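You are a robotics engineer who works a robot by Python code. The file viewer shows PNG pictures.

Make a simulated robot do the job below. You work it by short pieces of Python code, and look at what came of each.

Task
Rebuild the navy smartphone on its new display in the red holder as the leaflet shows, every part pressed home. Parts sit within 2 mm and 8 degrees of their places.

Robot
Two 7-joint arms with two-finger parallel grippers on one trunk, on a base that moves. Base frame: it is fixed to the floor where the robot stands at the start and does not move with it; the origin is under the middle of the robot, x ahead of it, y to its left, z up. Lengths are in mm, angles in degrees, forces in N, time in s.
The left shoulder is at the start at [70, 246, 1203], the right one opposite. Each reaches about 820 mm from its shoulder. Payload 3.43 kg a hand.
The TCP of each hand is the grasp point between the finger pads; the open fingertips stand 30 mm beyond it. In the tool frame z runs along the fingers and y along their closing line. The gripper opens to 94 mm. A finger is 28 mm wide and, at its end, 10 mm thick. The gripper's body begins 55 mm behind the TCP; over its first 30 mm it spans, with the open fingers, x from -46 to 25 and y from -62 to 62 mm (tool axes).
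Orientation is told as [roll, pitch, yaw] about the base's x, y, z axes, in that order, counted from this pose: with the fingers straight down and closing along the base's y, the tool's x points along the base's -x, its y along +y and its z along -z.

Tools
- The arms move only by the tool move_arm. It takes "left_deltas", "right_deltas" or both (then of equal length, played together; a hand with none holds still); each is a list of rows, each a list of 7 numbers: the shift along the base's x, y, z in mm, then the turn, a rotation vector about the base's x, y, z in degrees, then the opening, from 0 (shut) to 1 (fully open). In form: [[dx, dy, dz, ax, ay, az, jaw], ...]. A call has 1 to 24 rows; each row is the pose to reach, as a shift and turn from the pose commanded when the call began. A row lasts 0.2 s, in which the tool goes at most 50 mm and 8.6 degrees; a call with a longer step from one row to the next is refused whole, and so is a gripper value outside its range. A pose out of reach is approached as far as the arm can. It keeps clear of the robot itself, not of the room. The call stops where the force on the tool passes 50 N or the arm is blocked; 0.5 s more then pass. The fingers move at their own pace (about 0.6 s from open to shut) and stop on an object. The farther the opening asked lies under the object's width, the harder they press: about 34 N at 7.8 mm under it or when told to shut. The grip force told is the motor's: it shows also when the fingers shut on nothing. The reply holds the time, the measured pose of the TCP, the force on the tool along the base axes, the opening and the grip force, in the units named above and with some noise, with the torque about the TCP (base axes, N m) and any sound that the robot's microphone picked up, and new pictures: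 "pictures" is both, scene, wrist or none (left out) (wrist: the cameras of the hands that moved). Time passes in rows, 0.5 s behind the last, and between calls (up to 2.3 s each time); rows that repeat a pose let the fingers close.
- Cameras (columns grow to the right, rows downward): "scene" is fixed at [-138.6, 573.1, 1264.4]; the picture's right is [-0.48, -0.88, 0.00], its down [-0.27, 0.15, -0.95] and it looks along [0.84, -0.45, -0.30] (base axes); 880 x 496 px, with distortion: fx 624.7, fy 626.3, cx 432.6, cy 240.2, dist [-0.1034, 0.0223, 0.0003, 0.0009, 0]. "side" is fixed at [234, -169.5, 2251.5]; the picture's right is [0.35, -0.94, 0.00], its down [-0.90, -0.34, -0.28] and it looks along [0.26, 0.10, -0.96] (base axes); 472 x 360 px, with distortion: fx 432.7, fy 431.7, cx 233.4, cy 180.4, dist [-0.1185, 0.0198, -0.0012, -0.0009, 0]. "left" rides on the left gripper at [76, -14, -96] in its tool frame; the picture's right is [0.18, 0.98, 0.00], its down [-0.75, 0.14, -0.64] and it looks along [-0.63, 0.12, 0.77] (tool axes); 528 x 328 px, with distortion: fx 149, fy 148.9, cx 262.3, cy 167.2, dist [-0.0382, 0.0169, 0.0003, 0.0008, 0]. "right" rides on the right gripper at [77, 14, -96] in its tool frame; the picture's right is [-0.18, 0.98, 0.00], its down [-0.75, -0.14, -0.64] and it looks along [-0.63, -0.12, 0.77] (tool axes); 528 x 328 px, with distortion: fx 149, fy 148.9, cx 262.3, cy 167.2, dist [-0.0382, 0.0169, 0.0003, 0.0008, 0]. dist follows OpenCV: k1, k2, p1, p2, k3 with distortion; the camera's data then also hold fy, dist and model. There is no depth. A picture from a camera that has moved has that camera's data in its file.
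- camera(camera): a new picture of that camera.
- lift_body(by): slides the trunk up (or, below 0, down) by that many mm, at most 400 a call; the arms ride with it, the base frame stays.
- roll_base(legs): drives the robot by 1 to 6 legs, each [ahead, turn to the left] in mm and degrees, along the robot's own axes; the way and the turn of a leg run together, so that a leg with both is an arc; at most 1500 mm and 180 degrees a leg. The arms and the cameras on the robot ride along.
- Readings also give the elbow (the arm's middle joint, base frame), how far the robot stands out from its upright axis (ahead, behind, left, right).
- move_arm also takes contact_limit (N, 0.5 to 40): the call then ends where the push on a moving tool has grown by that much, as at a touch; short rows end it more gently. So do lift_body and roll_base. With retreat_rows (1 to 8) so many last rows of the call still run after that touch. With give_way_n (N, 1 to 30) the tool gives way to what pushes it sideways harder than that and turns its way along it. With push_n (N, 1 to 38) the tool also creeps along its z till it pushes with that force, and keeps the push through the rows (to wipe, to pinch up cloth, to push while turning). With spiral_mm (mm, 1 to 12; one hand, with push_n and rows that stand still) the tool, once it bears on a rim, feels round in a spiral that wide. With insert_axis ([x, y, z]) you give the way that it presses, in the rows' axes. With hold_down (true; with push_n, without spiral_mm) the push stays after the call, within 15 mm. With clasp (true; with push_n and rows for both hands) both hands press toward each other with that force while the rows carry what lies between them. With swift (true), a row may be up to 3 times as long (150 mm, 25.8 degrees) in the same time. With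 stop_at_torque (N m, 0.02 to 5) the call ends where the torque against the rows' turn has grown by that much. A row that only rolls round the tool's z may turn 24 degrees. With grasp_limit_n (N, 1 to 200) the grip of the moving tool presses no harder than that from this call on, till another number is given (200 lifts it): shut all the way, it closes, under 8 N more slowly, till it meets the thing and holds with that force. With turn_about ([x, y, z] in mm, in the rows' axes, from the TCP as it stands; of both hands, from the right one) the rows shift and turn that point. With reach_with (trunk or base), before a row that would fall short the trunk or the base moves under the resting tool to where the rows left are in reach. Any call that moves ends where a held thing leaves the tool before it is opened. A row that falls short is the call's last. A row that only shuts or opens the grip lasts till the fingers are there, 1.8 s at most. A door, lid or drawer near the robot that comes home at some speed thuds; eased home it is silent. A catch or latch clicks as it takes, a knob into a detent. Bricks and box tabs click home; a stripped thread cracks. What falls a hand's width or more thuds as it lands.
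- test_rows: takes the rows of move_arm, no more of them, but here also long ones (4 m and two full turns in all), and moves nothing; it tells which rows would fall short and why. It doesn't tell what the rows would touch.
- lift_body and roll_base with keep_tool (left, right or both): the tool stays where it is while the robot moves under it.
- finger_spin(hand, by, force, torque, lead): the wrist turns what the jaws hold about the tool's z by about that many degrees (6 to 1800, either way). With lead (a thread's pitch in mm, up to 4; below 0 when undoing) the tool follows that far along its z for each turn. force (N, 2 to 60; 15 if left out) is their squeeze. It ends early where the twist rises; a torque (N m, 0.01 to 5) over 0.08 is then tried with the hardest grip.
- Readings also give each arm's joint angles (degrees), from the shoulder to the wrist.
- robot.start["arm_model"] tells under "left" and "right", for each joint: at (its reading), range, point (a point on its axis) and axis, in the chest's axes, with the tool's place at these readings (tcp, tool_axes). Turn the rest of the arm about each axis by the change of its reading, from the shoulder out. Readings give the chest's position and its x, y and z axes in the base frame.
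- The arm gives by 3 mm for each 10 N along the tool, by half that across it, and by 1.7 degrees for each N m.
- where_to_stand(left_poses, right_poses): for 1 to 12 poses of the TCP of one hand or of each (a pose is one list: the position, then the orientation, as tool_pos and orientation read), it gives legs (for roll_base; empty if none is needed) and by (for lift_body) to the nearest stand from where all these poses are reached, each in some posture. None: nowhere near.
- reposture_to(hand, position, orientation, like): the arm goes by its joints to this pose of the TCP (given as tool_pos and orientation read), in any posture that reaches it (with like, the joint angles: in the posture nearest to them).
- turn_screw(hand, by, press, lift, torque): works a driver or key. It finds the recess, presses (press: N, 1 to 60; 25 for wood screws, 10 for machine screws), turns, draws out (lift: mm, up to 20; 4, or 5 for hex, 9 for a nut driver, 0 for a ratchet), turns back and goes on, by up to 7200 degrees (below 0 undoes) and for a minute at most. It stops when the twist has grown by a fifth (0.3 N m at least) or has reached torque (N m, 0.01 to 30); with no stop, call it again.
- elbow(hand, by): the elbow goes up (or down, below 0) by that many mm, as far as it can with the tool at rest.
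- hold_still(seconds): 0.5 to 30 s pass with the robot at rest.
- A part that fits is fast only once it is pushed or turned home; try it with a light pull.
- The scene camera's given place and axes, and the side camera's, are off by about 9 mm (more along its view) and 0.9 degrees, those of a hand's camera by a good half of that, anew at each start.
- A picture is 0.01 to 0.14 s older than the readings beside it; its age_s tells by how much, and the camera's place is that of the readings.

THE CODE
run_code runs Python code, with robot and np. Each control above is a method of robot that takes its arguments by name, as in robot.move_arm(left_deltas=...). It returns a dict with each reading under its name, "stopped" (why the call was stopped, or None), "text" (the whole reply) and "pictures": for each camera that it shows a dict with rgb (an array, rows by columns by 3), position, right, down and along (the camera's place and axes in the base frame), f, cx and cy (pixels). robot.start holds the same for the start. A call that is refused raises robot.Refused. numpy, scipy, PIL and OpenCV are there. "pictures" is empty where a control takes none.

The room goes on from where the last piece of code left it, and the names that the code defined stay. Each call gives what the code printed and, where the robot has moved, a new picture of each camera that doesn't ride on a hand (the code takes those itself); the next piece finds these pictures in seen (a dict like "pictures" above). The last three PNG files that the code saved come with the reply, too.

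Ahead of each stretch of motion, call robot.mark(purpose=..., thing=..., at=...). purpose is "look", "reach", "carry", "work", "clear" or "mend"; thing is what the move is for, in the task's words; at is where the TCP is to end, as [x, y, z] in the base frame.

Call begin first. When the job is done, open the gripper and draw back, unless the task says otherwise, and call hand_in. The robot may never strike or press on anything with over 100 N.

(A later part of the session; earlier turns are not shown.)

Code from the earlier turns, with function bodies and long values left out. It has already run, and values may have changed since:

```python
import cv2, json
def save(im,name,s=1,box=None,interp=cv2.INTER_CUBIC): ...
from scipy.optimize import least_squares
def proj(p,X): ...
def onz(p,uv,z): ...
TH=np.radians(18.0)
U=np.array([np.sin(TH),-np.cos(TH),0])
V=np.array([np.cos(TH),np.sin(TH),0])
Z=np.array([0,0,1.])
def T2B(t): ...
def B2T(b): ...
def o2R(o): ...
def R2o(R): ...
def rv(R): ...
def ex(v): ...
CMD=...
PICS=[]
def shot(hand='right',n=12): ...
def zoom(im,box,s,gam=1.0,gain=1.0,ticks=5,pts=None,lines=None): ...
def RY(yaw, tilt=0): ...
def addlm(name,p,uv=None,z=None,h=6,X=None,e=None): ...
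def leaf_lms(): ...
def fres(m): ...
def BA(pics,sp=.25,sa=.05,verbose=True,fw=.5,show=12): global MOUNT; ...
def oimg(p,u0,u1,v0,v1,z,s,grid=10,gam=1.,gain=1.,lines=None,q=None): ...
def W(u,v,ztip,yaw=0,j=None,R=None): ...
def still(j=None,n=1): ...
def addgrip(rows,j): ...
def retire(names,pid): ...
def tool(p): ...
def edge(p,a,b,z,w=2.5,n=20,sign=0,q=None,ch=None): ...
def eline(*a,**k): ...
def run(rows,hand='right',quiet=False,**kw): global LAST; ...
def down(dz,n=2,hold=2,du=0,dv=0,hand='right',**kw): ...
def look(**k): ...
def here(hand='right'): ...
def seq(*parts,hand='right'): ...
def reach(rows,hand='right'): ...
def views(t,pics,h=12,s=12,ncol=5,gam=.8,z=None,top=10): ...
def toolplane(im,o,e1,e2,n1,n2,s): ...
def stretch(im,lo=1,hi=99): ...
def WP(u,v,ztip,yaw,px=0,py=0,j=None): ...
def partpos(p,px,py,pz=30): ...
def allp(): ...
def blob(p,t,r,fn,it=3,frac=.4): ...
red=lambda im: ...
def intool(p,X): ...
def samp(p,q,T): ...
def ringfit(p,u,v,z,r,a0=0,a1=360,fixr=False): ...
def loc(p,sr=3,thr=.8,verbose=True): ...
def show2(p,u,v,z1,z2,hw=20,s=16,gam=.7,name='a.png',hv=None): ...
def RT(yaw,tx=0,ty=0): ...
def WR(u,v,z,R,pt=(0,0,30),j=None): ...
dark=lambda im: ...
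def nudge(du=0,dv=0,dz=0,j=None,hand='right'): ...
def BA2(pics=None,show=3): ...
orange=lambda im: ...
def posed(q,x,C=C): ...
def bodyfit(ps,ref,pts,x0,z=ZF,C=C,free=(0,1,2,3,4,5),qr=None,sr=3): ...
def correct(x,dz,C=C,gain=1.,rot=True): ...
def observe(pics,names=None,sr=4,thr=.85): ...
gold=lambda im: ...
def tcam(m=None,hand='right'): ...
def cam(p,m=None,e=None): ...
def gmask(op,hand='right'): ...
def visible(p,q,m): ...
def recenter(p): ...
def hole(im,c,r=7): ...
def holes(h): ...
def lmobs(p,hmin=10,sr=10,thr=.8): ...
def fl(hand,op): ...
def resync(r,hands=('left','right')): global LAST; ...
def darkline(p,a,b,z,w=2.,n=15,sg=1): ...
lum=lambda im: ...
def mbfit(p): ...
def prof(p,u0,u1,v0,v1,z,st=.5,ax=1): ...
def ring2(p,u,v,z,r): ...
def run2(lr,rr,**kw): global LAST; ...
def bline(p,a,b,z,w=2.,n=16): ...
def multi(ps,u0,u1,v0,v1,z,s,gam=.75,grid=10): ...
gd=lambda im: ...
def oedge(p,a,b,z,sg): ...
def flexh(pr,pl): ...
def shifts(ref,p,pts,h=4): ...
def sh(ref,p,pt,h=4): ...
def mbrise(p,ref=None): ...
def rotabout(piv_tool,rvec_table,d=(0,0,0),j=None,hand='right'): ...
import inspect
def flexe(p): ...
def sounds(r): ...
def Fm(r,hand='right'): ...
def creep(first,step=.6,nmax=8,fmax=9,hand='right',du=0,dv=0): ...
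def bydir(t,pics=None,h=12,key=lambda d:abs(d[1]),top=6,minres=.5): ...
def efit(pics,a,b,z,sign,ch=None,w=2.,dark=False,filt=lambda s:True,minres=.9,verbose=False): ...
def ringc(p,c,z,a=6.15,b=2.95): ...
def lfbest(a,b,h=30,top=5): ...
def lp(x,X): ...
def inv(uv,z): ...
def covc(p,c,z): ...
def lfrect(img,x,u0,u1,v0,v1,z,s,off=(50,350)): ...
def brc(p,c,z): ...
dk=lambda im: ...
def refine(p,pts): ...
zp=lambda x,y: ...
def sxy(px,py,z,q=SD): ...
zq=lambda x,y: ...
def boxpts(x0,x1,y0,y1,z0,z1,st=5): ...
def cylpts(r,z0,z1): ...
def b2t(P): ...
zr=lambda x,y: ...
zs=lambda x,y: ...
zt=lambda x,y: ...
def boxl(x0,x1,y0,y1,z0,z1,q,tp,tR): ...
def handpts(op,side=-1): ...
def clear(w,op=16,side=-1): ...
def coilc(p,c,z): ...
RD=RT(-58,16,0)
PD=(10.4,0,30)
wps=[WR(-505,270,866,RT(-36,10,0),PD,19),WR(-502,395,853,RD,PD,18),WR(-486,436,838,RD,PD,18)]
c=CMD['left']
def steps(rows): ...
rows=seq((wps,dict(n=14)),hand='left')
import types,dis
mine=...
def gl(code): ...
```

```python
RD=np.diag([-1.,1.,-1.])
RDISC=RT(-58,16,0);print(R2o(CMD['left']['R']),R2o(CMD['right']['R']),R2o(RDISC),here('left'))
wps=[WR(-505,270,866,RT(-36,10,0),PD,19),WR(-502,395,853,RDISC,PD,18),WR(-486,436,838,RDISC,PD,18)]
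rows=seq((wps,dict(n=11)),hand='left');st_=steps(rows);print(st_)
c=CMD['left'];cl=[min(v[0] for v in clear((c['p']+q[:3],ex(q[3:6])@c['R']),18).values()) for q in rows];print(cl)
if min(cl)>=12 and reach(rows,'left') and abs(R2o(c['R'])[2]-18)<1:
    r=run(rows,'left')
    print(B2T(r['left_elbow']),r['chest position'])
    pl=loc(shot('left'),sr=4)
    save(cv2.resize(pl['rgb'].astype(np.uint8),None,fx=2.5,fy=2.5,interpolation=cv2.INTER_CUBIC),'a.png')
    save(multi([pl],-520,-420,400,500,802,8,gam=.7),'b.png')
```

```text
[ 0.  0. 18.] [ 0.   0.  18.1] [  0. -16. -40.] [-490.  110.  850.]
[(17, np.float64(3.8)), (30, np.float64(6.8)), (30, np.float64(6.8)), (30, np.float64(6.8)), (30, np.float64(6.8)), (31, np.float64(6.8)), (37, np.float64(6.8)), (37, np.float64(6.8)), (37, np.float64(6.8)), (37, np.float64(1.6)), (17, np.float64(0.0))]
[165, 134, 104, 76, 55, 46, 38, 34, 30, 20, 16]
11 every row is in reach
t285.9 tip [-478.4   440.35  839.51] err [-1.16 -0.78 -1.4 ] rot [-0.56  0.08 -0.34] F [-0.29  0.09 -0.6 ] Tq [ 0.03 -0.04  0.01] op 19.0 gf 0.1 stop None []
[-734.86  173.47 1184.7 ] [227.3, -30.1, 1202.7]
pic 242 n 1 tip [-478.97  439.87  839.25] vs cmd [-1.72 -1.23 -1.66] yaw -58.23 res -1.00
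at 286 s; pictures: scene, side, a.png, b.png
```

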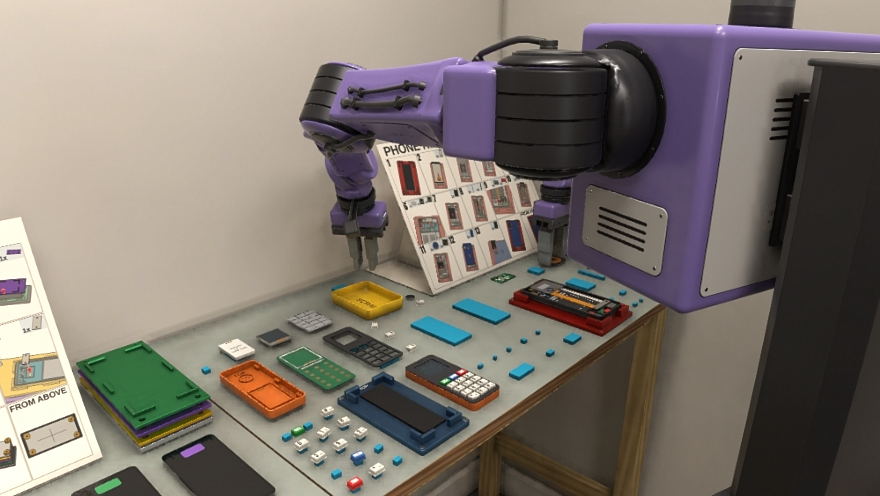

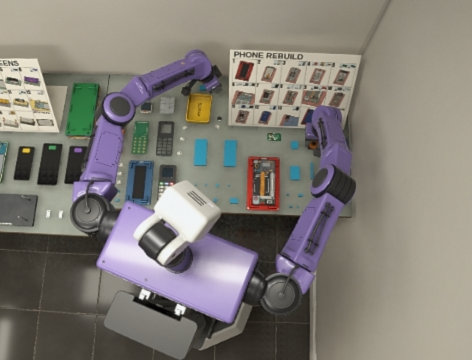

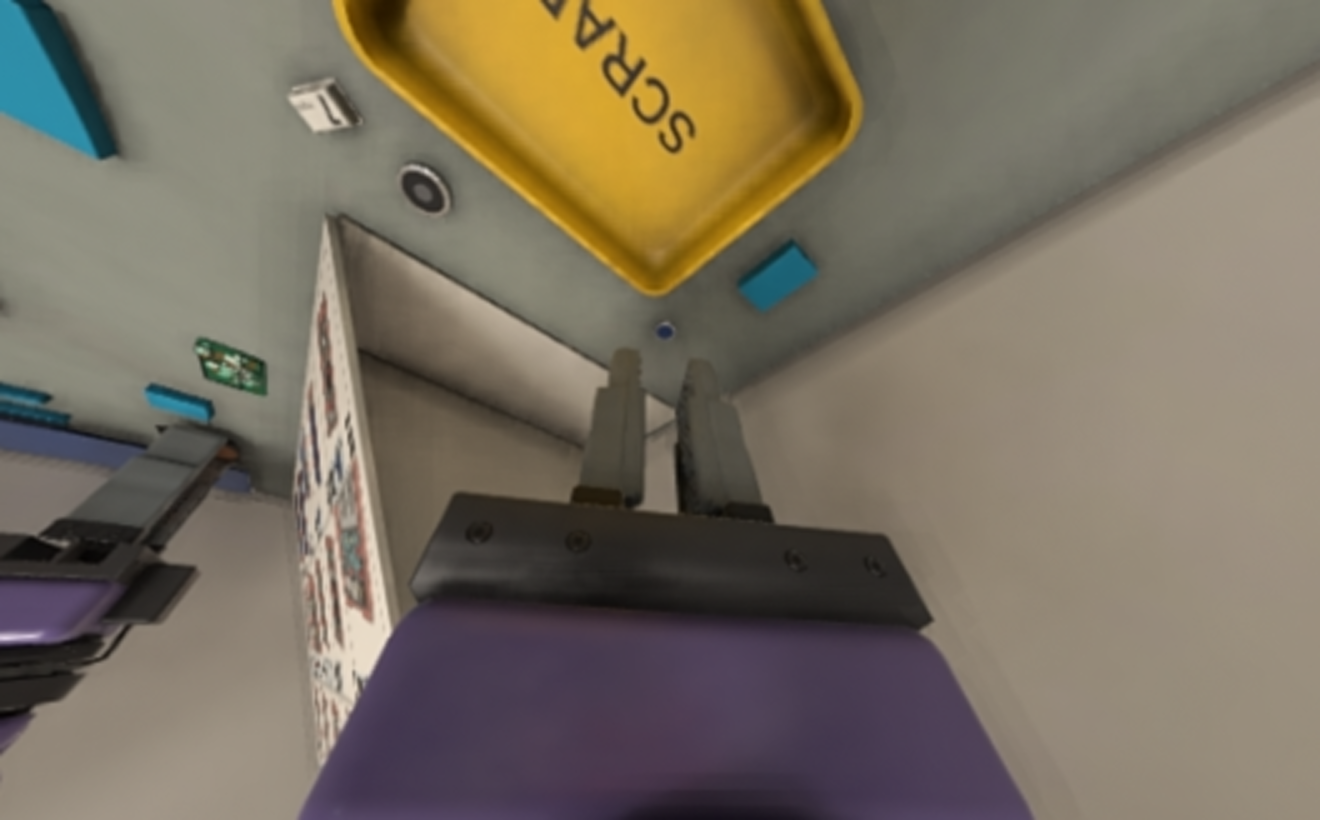

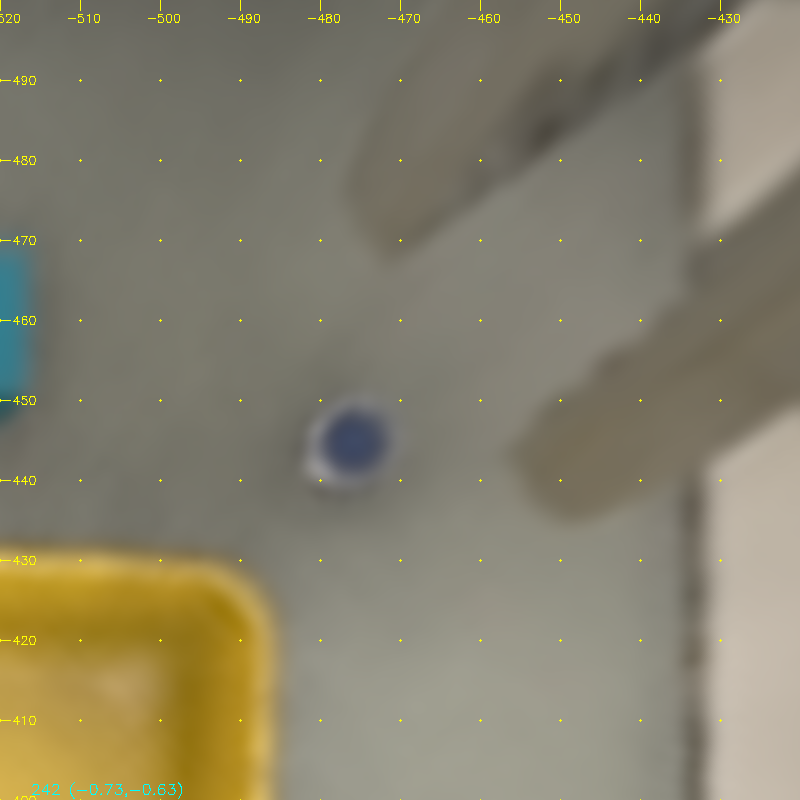

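```python
navy=lambda im:im[...,2]-im[...,0]-.3*im.mean(-1)
def disc(p,c,z): return B2T(onz(cam(p),blob(p,(c[0],c[1],z),6.5,navy),z)).reshape(3)
d0=disc(pl,(-475.7,444.9),802.2);off=partpos(pl,*PD)-B2T(CMD['left']['p']+CMD['left']['R']@PD);print(d0,off)
tg=d0-off
rows=seq(([WR(tg[0]-1,tg[1]-.6,822,RDISC,PD,17),WR(tg[0],tg[1],808.5,RDISC,PD,16)],dict(n=4)),hand='left')
c=CMD['left'];print([clear((c['p']+q[:3],ex(q[3:6])@c['R']),17) for q in rows])
r=run(rows,'left')
pl=loc(shot('left'),sr=4);d1=disc(pl,d0,802.2);print(d1,partpos(pl,*PD),intool(pl,T2B(d1)))
save(zoom(pl['rgb'],(226,110,306,170),14,gam=.7,pts=[proj(cam(pl),tool(pl)[0]+tool(pl)[1]@[x_,y_,30]) for x_ in(14,10.4) for y_ in(-8,0,8)]),'a.png')
save(multi([pl],-505,-445,415,475,802.2,12,gam=.7),'b.png')
```

```text
[-475.83  444.55  802.2 ] [-1.45 -1.39 -1.66]
[{'leaflet': (16, 'body'), 'wall': (24, 'body'), 'tray': (15, 'fing'), 'rwall': (466, 'bulge')}, {'leaflet': (14, 'body'), 'wall': (19, 'body'), 'tray': (19, 'fing'), 'rwall': (461, 'bulge')}, {'leaflet': (14, 'body'), 'wall': (17, 'body'), 'tray': (18, 'fing'), 'rwall': (458, 'bulge')}, {'leaflet': (15, 'body'), 'wall': (17, 'body'), 'tray': (16, 'fing'), 'rwall': (458, 'bulge')}]
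t287.1 tip [-466.05  450.13  811.38] err [-0.27 -1.01 -0.  ] rot [-0.21  0.05 -0.36] F [-0.45  1.51  0.5 ] Tq [ 0.02 -0.01 -0.01] op 16.1 gf 0.1 stop None []
pic 243 n 0 tip [-466.33  450.88  811.33] vs cmd [-0.52 -0.25 -0.04] yaw -58.33 res -1.00
[-474.37  446.63  802.2 ] [-474.84  445.63  808.46] [11.24  0.63 36.27]
at 287 s; pictures: scene, side, a.png, b.png
```

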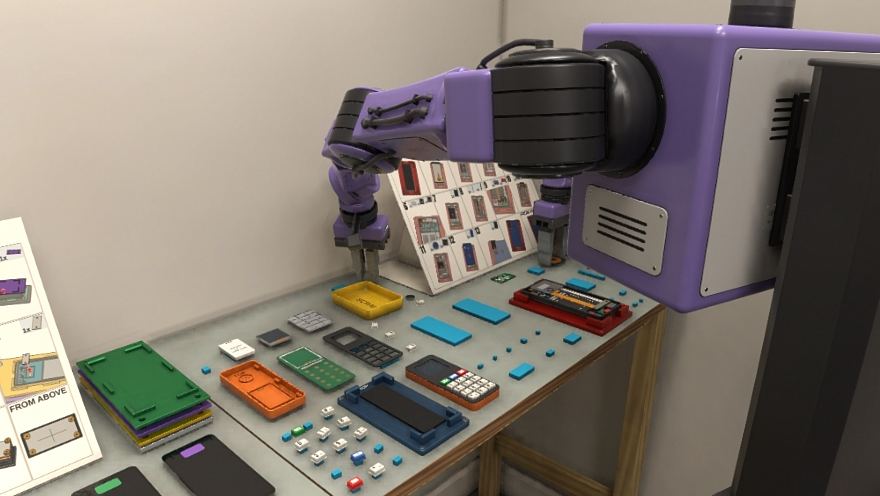

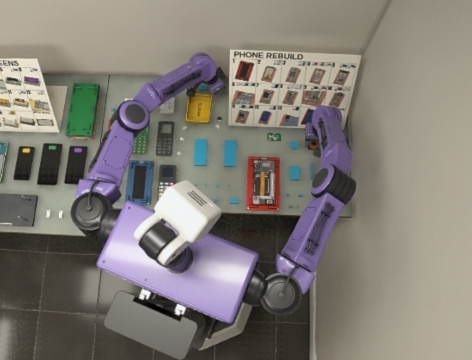

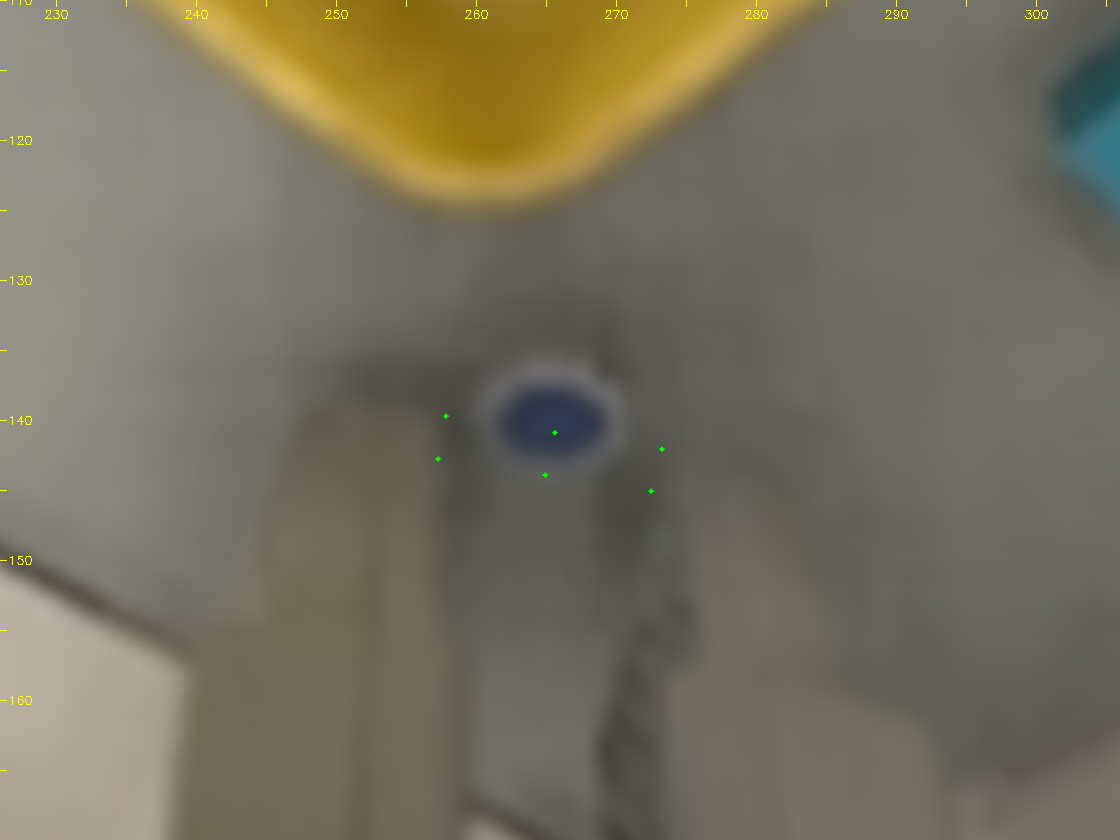

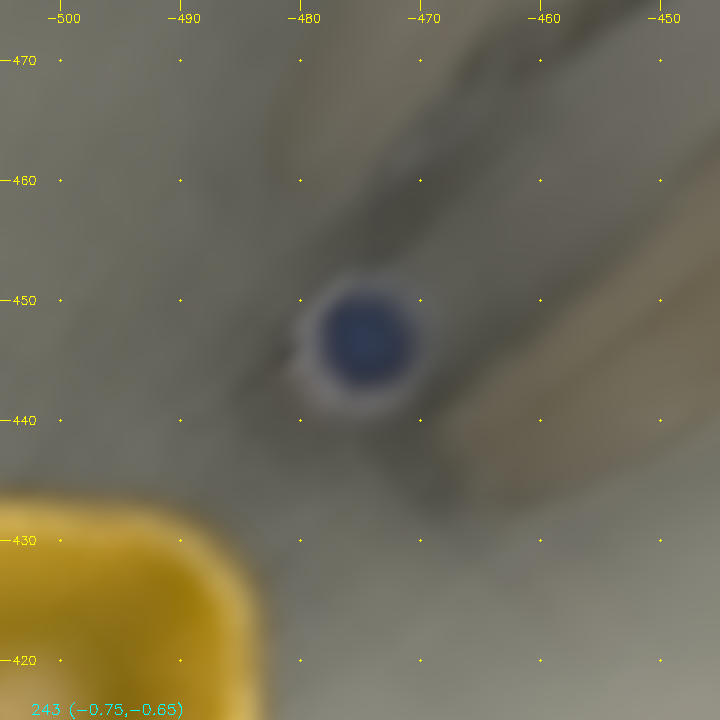

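```python
r=down(7.8,3,2,du=.3,dv=.7,hand='left')
pl=loc(shot('left'),sr=4);d1=disc(pl,d1,802.2);print(d1,partpos(pl,*PD),intool(pl,T2B(d1)))
save(zoom(pl['rgb'],(226,110,306,170),14,gam=.7,pts=[proj(cam(pl),tool(pl)[0]+tool(pl)[1]@[x_,y_,30]) for x_ in(14,10.4) for y_ in(-8,0,8)]),'a.png')
```

```text
t288.1 tip [-466.44  451.79  803.68] err [-0.9  -0.13  0.1 ] rot [-0.06 -0.08 -0.3 ] F [-0.75  0.15  1.89] Tq [ 0.03  0.05 -0.02] op 16.1 gf 0.3 stop None []
pic 244 n 0 tip [-466.41  452.29  803.7 ] vs cmd [-0.86  0.38  0.12] yaw -58.28 res -1.00
[-475.89  446.18  802.2 ] [-474.91  447.04  800.82] [11.25 -0.22 28.32]
at 288 s; pictures: scene, side, a.png
```

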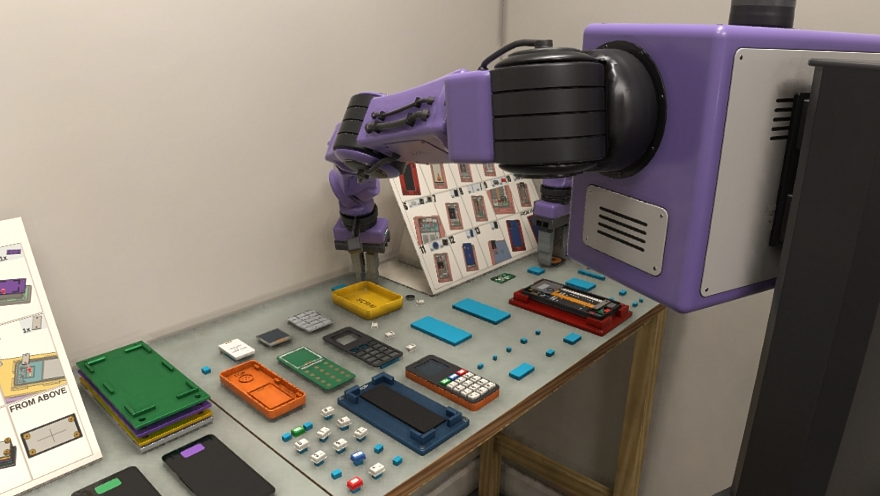

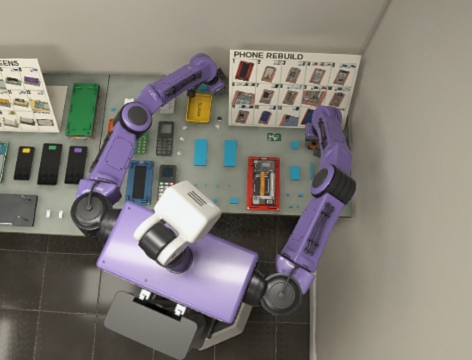

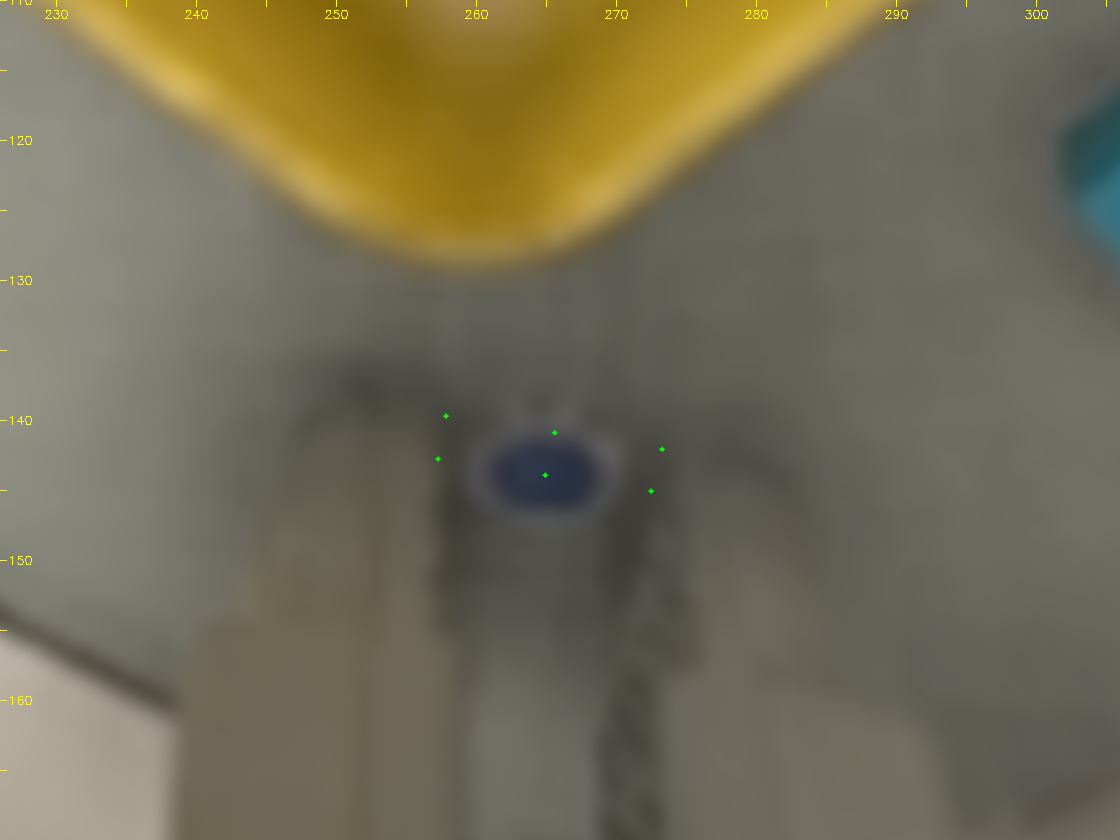

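```python
r=run(seq(([nudge(-1.75,-1.2,.35,14.5,hand='left')],dict(n=1)),('hold',2),hand='left'),'left')
pl=loc(shot('left'),sr=4)
def disct(p,ztop=2.2):
    zz=partpos(p,*PD)[2]+ztop;x=partpos(p,*PD);d=disc(p,x,zz);return intool(p,T2B(d)).round(2)
print(disct(PICS[244]),disct(pl))
```

```text
t289.5 tip [-466.34  450.61  804.01] err [ 0.79 -0.07  0.05] rot [-0.34 -0.11 -0.46] F [1.89 1.04 2.94] Tq [ 0.03 -0.03  0.  ] op 15.8 gf 0.1 stop None []
pic 245 n 0 tip [-467.3   450.55  804.1 ] vs cmd [-0.17 -0.12  0.14] yaw -58.40 res -1.00
[11.84 -0.36 27.3 ] [ 9.73  0.26 27.9 ]
at 290 s; pictures: scene, side
```

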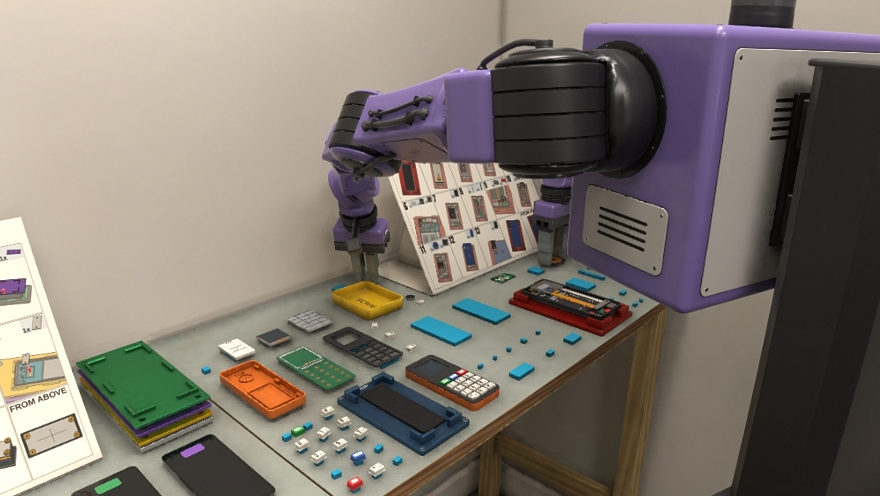

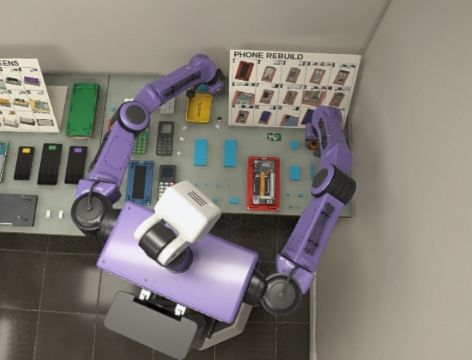

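```python
r=run(seq(([nudge(0,0,.7,hand='left')],dict(n=1)),('grip',5),('hold',2),hand='left'),'left',grasp_limit_n=8)
pl=loc(shot('left'),sr=4);print(disct(pl))
save(zoom(pl['rgb'],(226,110,306,170),14,gam=.7,pts=[proj(cam(pl),tool(pl)[0]+tool(pl)[1]@[x_,y_,30]) for x_ in(14,10.4) for y_ in(-5,0,5)]),'a.png')
```

```text
t290.8 tip [-467.59  450.65  805.02] err [-0.41 -0.21  0.35] rot [-0.26 -0.31  0.1 ] F [0.39 0.07 0.98] Tq [ 0.    0.   -0.02] op 10.0 gf 16.7 stop None []
pic 246 n 0 tip [-467.98  450.29  804.8 ] vs cmd [-0.75 -0.55  0.13] yaw -57.94 res -1.00
[ 9.14  0.04 28.08]
at 291 s; pictures: scene, side, a.png
```

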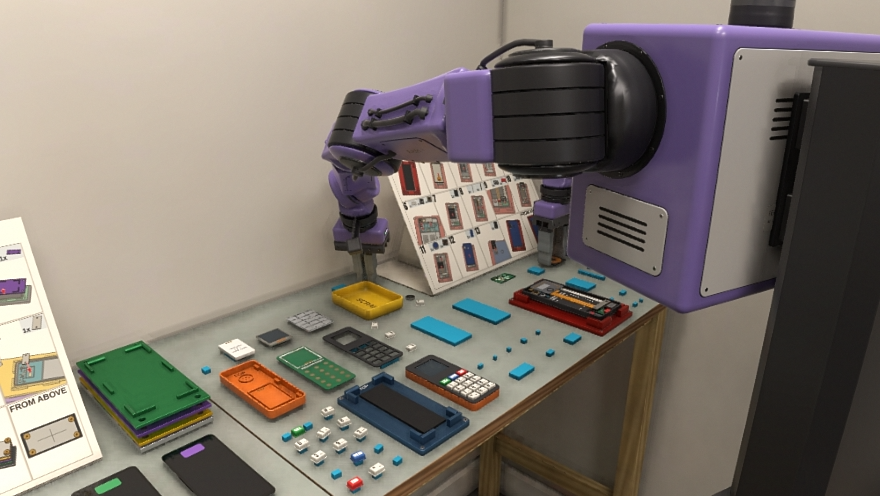

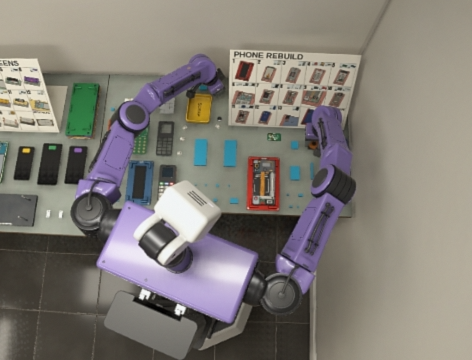

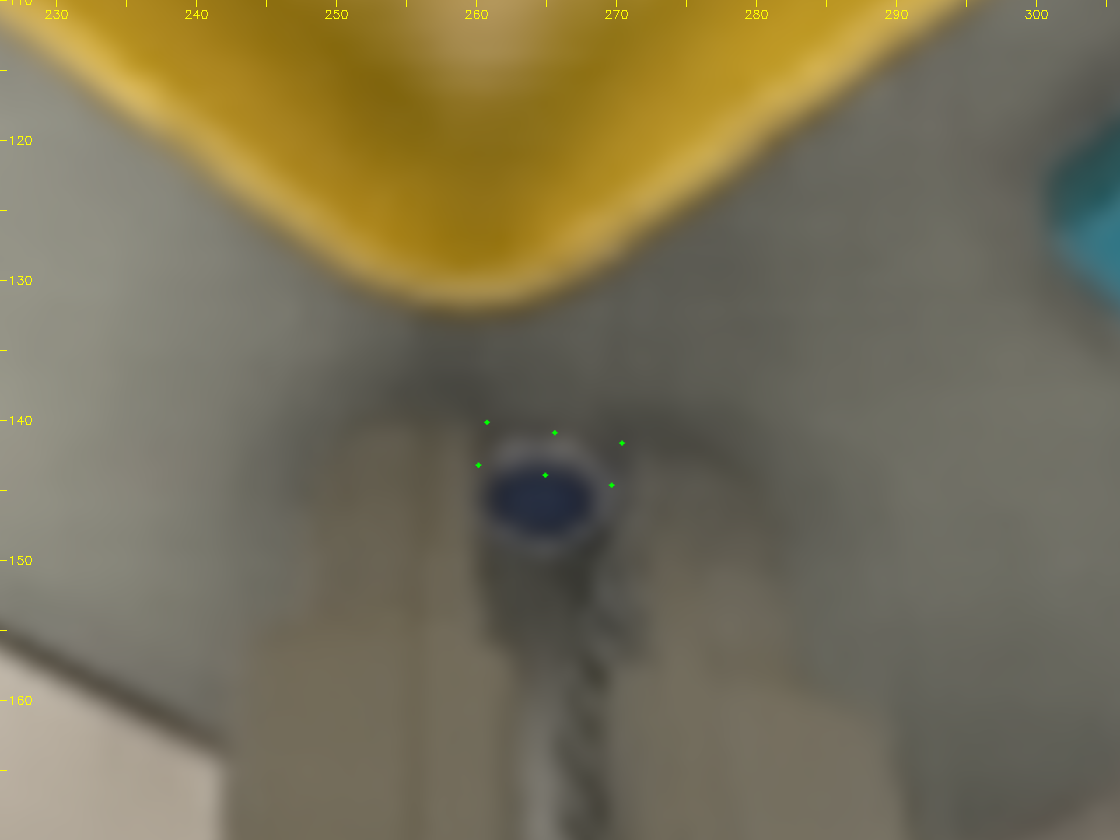

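```python
DT=np.array([9.14,0.04,28.08])
robot.mark(purpose='carry',thing='fingerprint sensor disc',at=[float(x) for x in WR(-297.3,140.6,828,RDISC,DT)[0]])
rows=seq(([nudge(0,0,12,hand='left')],dict(n=1)),([WR(-479,443,838,RDISC,DT),WR(-493,400,850,RDISC,DT),WR(-478,315,856,RDISC,DT),WR(-410,225,854,RDISC,DT),WR(-312,150,846,RDISC,DT),WR(-297,140.9,838,RDISC,DT)],dict(n=13)),([WR(-297,140.9,832,RDISC,DT)],dict(n=1)),hand='left')
st_=steps(rows);print(st_)
c=CMD['left'];cl=[min(v[0] for v in clear((c['p']+q[:3],ex(q[3:6])@c['R']),10).values()) for q in rows];print(cl)
if min(cl)>=11 and reach(rows,'left'):
    r=run(rows,'left')
    print(B2T(r['left_elbow']))
    pl=loc(shot('left'),sr=4);x=partpos(pl,*DT);print(x,disc(pl,x,x[2]))
    save(cv2.resize(pl['rgb'].astype(np.uint8),None,fx=2.5,fy=2.5,interpolation=cv2.INTER_CUBIC),'a.png')
    save(multi([pl],-335,-260,105,180,825,12,gam=.7),'b.png')
```

```text
[(12, np.float64(0.0)), (19, np.float64(0.0)), (32, np.float64(0.0)), (33, np.float64(0.0)), (34, np.float64(0.0)), (34, np.float64(0.0)), (34, np.float64(0.0)), (34, np.float64(0.0)), (34, np.float64(0.0)), (34, np.float64(0.0)), (34, np.float64(0.0)), (34, np.float64(0.0)), (34, np.float64(0.0)), (15, np.float64(0.0)), (6, np.float64(0.0))]
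[15, 14, 19, 25, 25, 30, 38, 60, 84, 102, 119, 137, 154, 158, 156]
15 every row is in reach
t294.3 tip [-288.51  144.73  831.06] err [ 0.45 -0.88 -1.61] rot [-0.29  0.25 -0.21] F [-0.51  0.69 -0.6 ] Tq [0.03 0.03 0.02] op 10.0 gf 16.6 stop None []
[-607.91  138.01 1244.7 ]
pic 247 n 42 tip [-288.39  145.04  830.53] vs cmd [ 0.57 -0.57 -2.14] yaw -58.23 res 0.07
[-296.34  140.18  829.86] [-296.18  140.38  829.86]
at 294 s; pictures: scene, side, a.png, b.png
```

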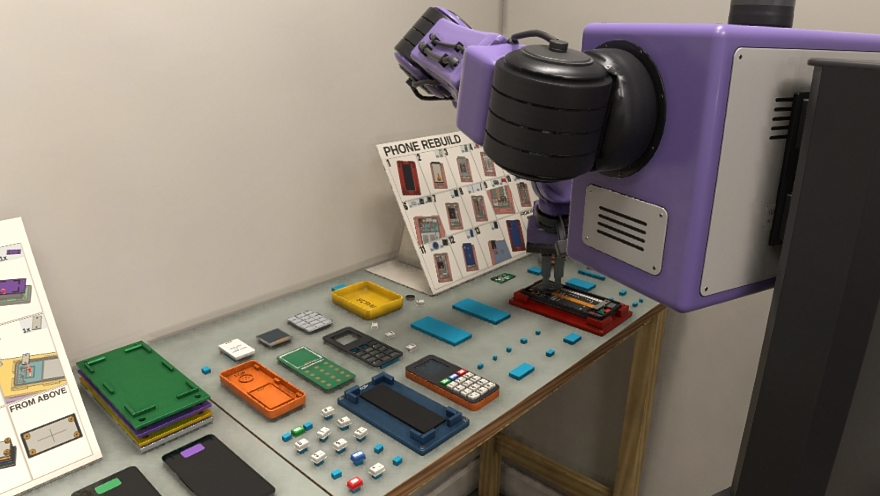

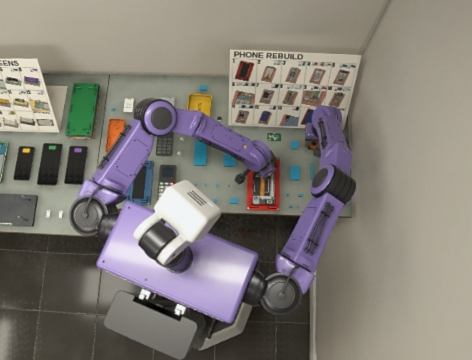

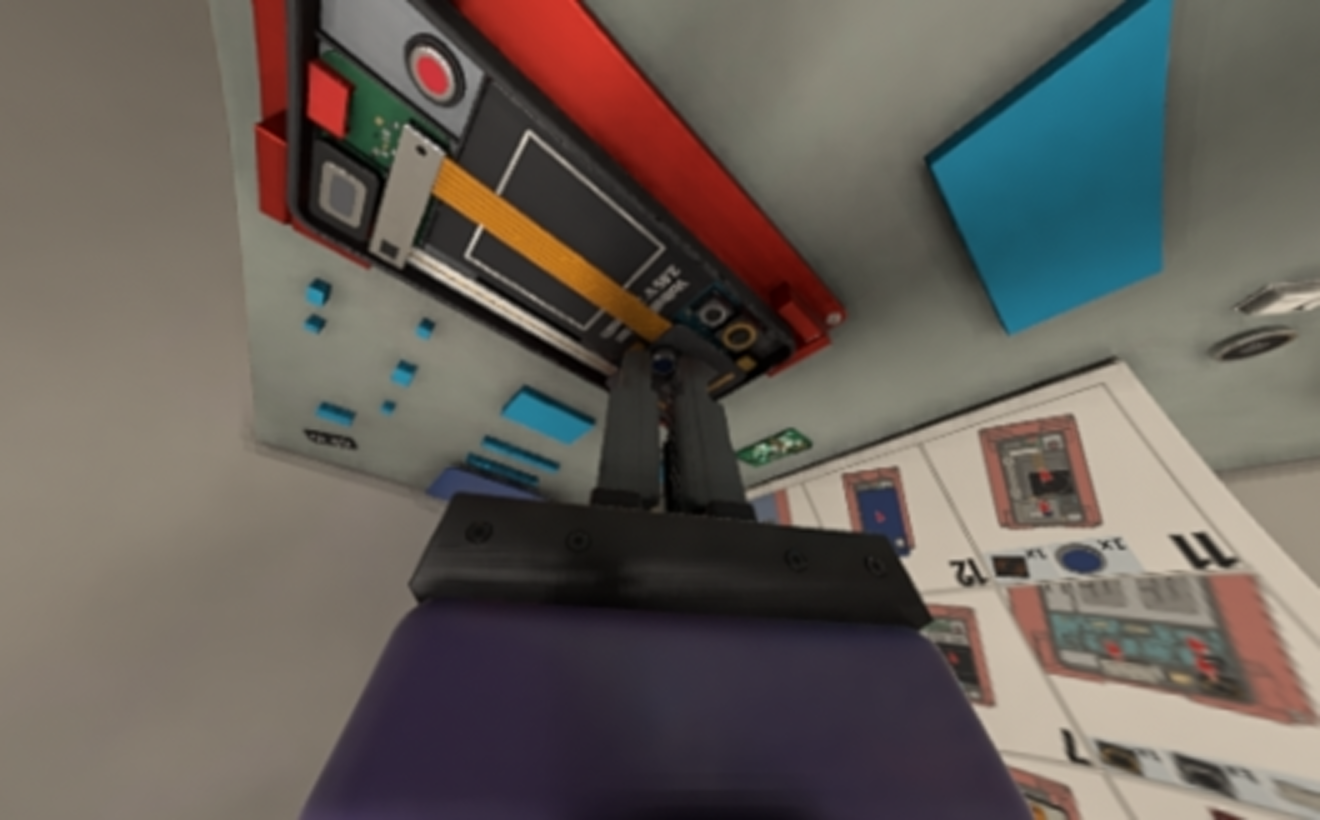

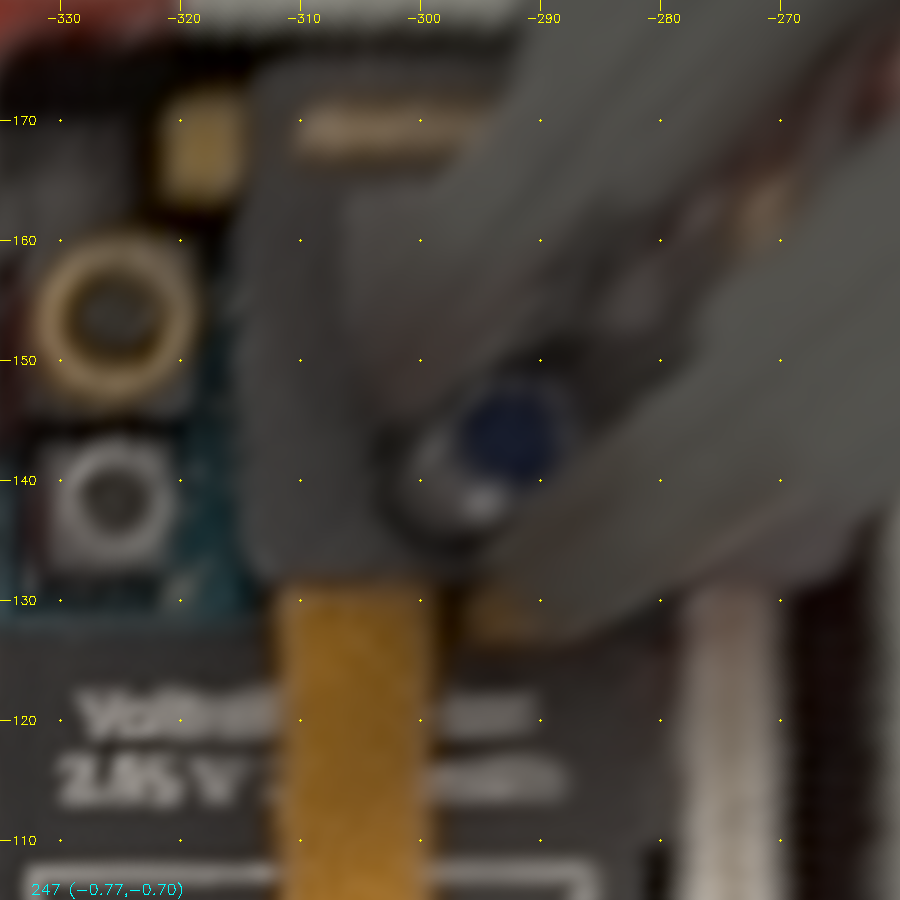

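```python
def circ(p,c,z,r,sg=1,w=2.,ang=(0,360),n=32):
    P=[]
    for a in np.radians(np.linspace(*ang,n,endpoint=False)):
        nn=np.array([np.cos(a),np.sin(a)]);t=np.array([-nn[1],nn[0]]);m=np.array(c[:2])+r*nn
        P.append(darkline(p,m-.4*t,m+.4*t,z,w,3,sg)[0])
    P=np.array(P);s=least_squares(lambda x:np.linalg.norm(P-x[:2],axis=1)-x[2],[c[0],c[1],r],loss='soft_l1',f_scale=.1);return s.x.round(2)
for i in (224,225,227,240,247):
    p=PICS[i];d=B2T(cam(p)['position'])-[-297,141,825]
    print(i,(d[:2]/d[2]).round(2),circ(p,(-297.2,140.8),824.9,6.4) if i!=247 else '', 'camB',circ(p,(-325.7,153.7),824.8,5.6,-1,1.5),'camS',circ(p,(-325.7,138.1),824.8,3.9,-1,1.3))
for i in (211,213):
    print(i,circ(PICS[i],(-198.2,231.5),808.9,6.4))
print(3,circ(PICS[3],(-198.5,231),808.9,6.4))
```

```text
224 [-0.01 -0.53] [-297.12  140.86    6.41] camB [-325.39  153.54    5.44] camS [-325.24  138.31    3.95]
225 [-1.12 -0.76] [-296.89  141.45    6.46] camB [-325.43  153.56    5.72] camS [-325.23  138.7     3.97]
227 [-1.12 -0.76] [-296.92  141.12    6.33] camB [-325.24  153.73    5.56] camS [-325.14  138.64    3.83]
240 [-1.12 -0.76] [-296.97  141.23    6.31] camB [-325.3   153.71    5.74] camS [-325.13  138.68    3.96]
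247 [-0.77 -0.68]  camB [-325.35  153.62    5.43] camS [-325.29  138.31    3.9 ]
211 [-197.94  231.29    6.37]
213 [-197.77  231.59    6.36]
3 [-198.16  230.89    6.33]
at 294 s; pictures: none, as the robot has not moved
```

```python
r=run(seq(([nudge(-.6,.45,-1.8,hand='left')],dict(n=2)),hand='left'),'left')
def discerr():
    global pl
    pl=loc(shot('left'),sr=4);x=partpos(pl,*DT);d=disc(pl,x,x[2]);cb=circ(pl,(-325.4,153.6),824.8,5.6,-1,1.5)
    tg=cb[:2]+[28.25,-12.7];print('disc',x,d,'target',tg,'err',(x[:2]+d[:2])/2-tg);return (x[:2]+d[:2])/2-tg,x[2]
e,zz=discerr()
save(multi([pl],-325,-270,115,170,825,14,gam=.55),'b.png')
```

```text
t295.0 tip [-288.72  145.7   829.48] err [ 0.82 -0.42 -1.41] rot [-0.28  0.11 -0.28] F [ 0.41 -0.34  1.4 ] Tq [ 0.01  0.01 -0.02] op 10.0 gf 16.3 stop None []
pic 248 n 43 tip [-288.67  145.46  829.06] vs cmd [ 0.85 -0.6  -1.83] yaw -58.22 res 0.05
disc [-296.62  140.6   828.37] [-296.37  141.01  828.37] target [-297.14  140.91] err [ 0.65 -0.1 ]
at 295 s; pictures: scene, side, b.png
```

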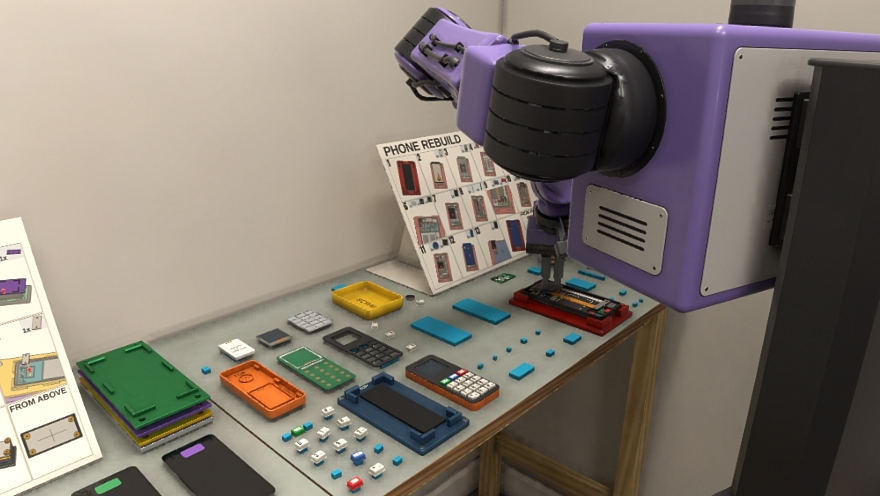

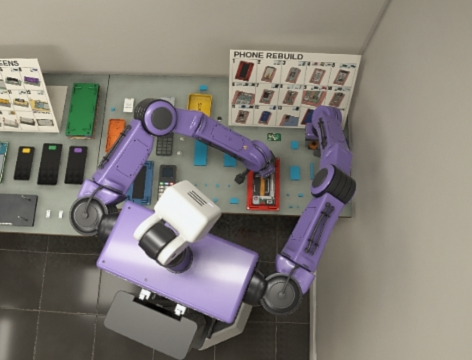

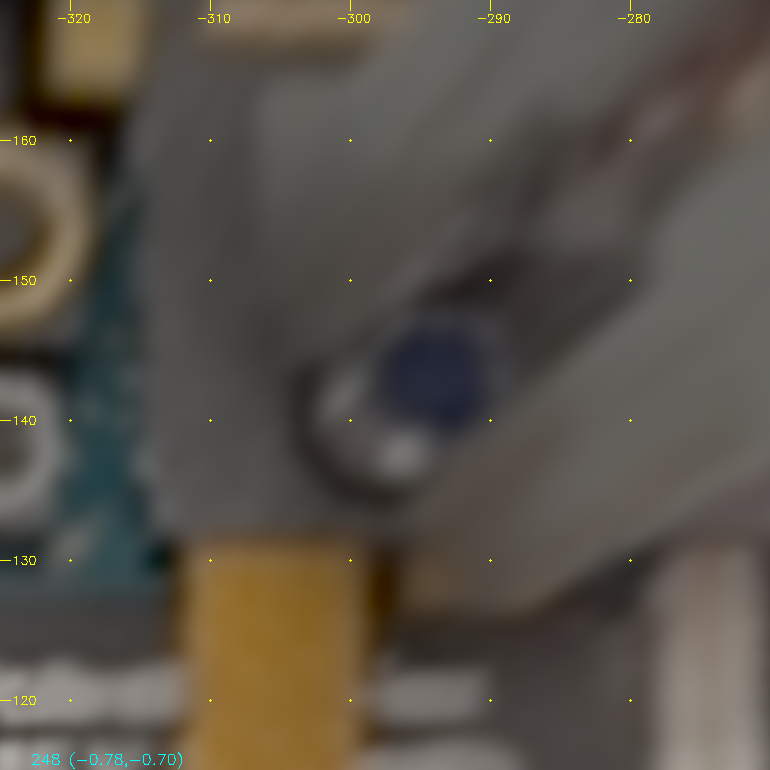

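```python
r=run(seq(([nudge(-.45,0,0,hand='left')],dict(n=1)),('hold',2),hand='left'),'left')
e,zz=discerr()
save(multi([pl],-325,-270,115,170,825,14,gam=.55),'b.png')
```

```text
t295.7 tip [-290.27  145.33  829.58] err [-0.31 -0.75 -1.31] rot [-0.36  0.17 -0.31] F [0.59 0.31 0.84] Tq [ 0.01 -0.01 -0.05] op 10.0 gf 15.9 stop None []
pic 249 n 42 tip [-289.88  145.49  829.01] vs cmd [ 0.08 -0.57 -1.88] yaw -58.20 res 0.07
disc [-297.82  140.63  828.32] [-297.65  140.88  828.32] target [-297.17  140.88] err [-0.56 -0.13]
at 296 s; pictures: scene, side, b.png
```

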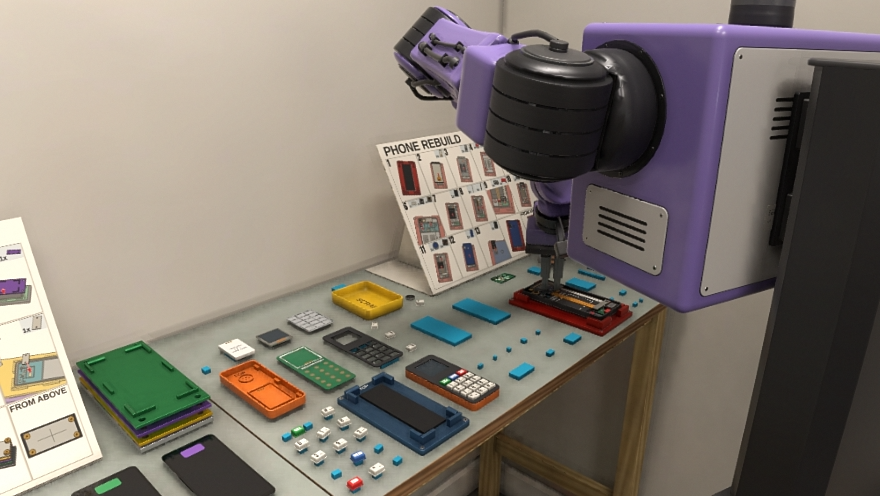

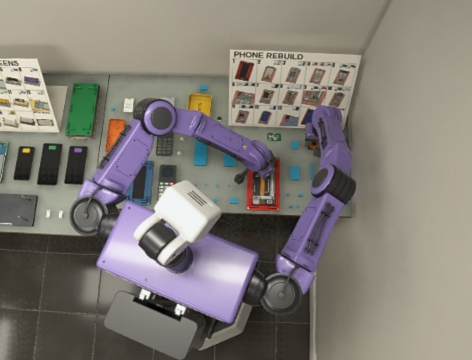

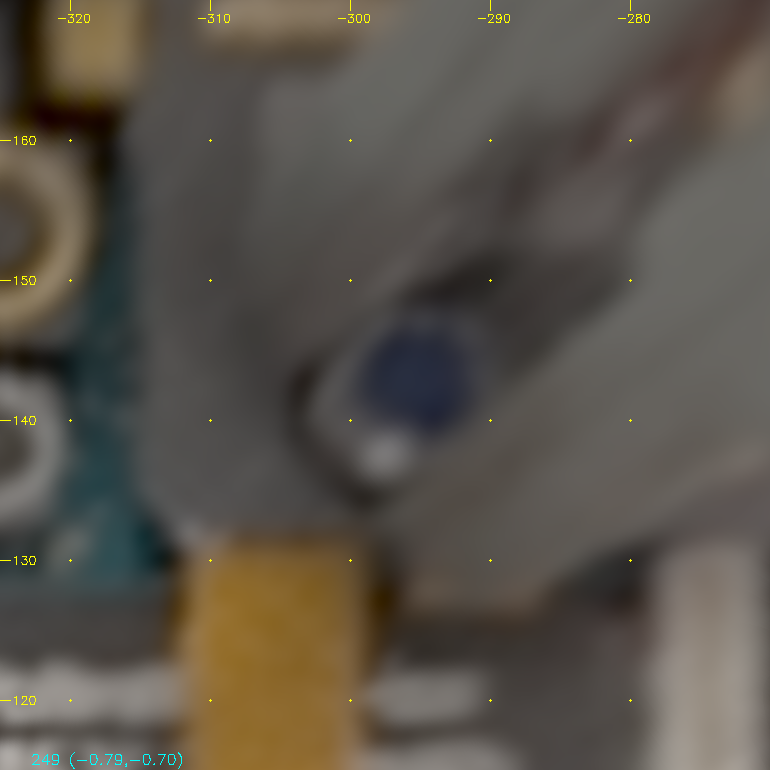

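```python
r=run(seq(([nudge(1.35,.1,.3,hand='left')],dict(n=1)),([nudge(.5,.1,0,hand='left')],dict(n=1)),hand='left') if 0 else [[*map(float,U*1.35+V*.1+Z*.2),0,0,0,CMD['left']['j']],[*map(float,U*.5+V*.1),0,0,0,CMD['left']['j']]],'left')
e,zz=discerr()
if np.linalg.norm(e)<.33:
    r=run(seq(('grip',14.5),hand='left'),'left')
    pl=loc(shot('left'),sr=4)
    for z_ in(826.5,827.5,828.3): print(disc(pl,(-297.1,140.9),z_))
save(multi([pl],-325,-270,115,170,825,14,gam=.55),'b.png')
```

```text
t296.3 tip [-290.53  145.09  828.86] err [-0.99 -1.1  -2.01] rot [-0.22  0.19 -0.28] F [0.03 0.1  0.4 ] Tq [ 0.02  0.02 -0.03] op 10.0 gf 16.6 stop None []
pic 250 n 43 tip [-288.69  145.53  829.09] vs cmd [ 0.8  -0.63 -1.79] yaw -58.23 res 0.06
disc [-296.63  140.67  828.41] [-296.37  140.97  828.41] target [-297.14  140.88] err [ 0.64 -0.06]
at 296 s; pictures: scene, side, b.png
```

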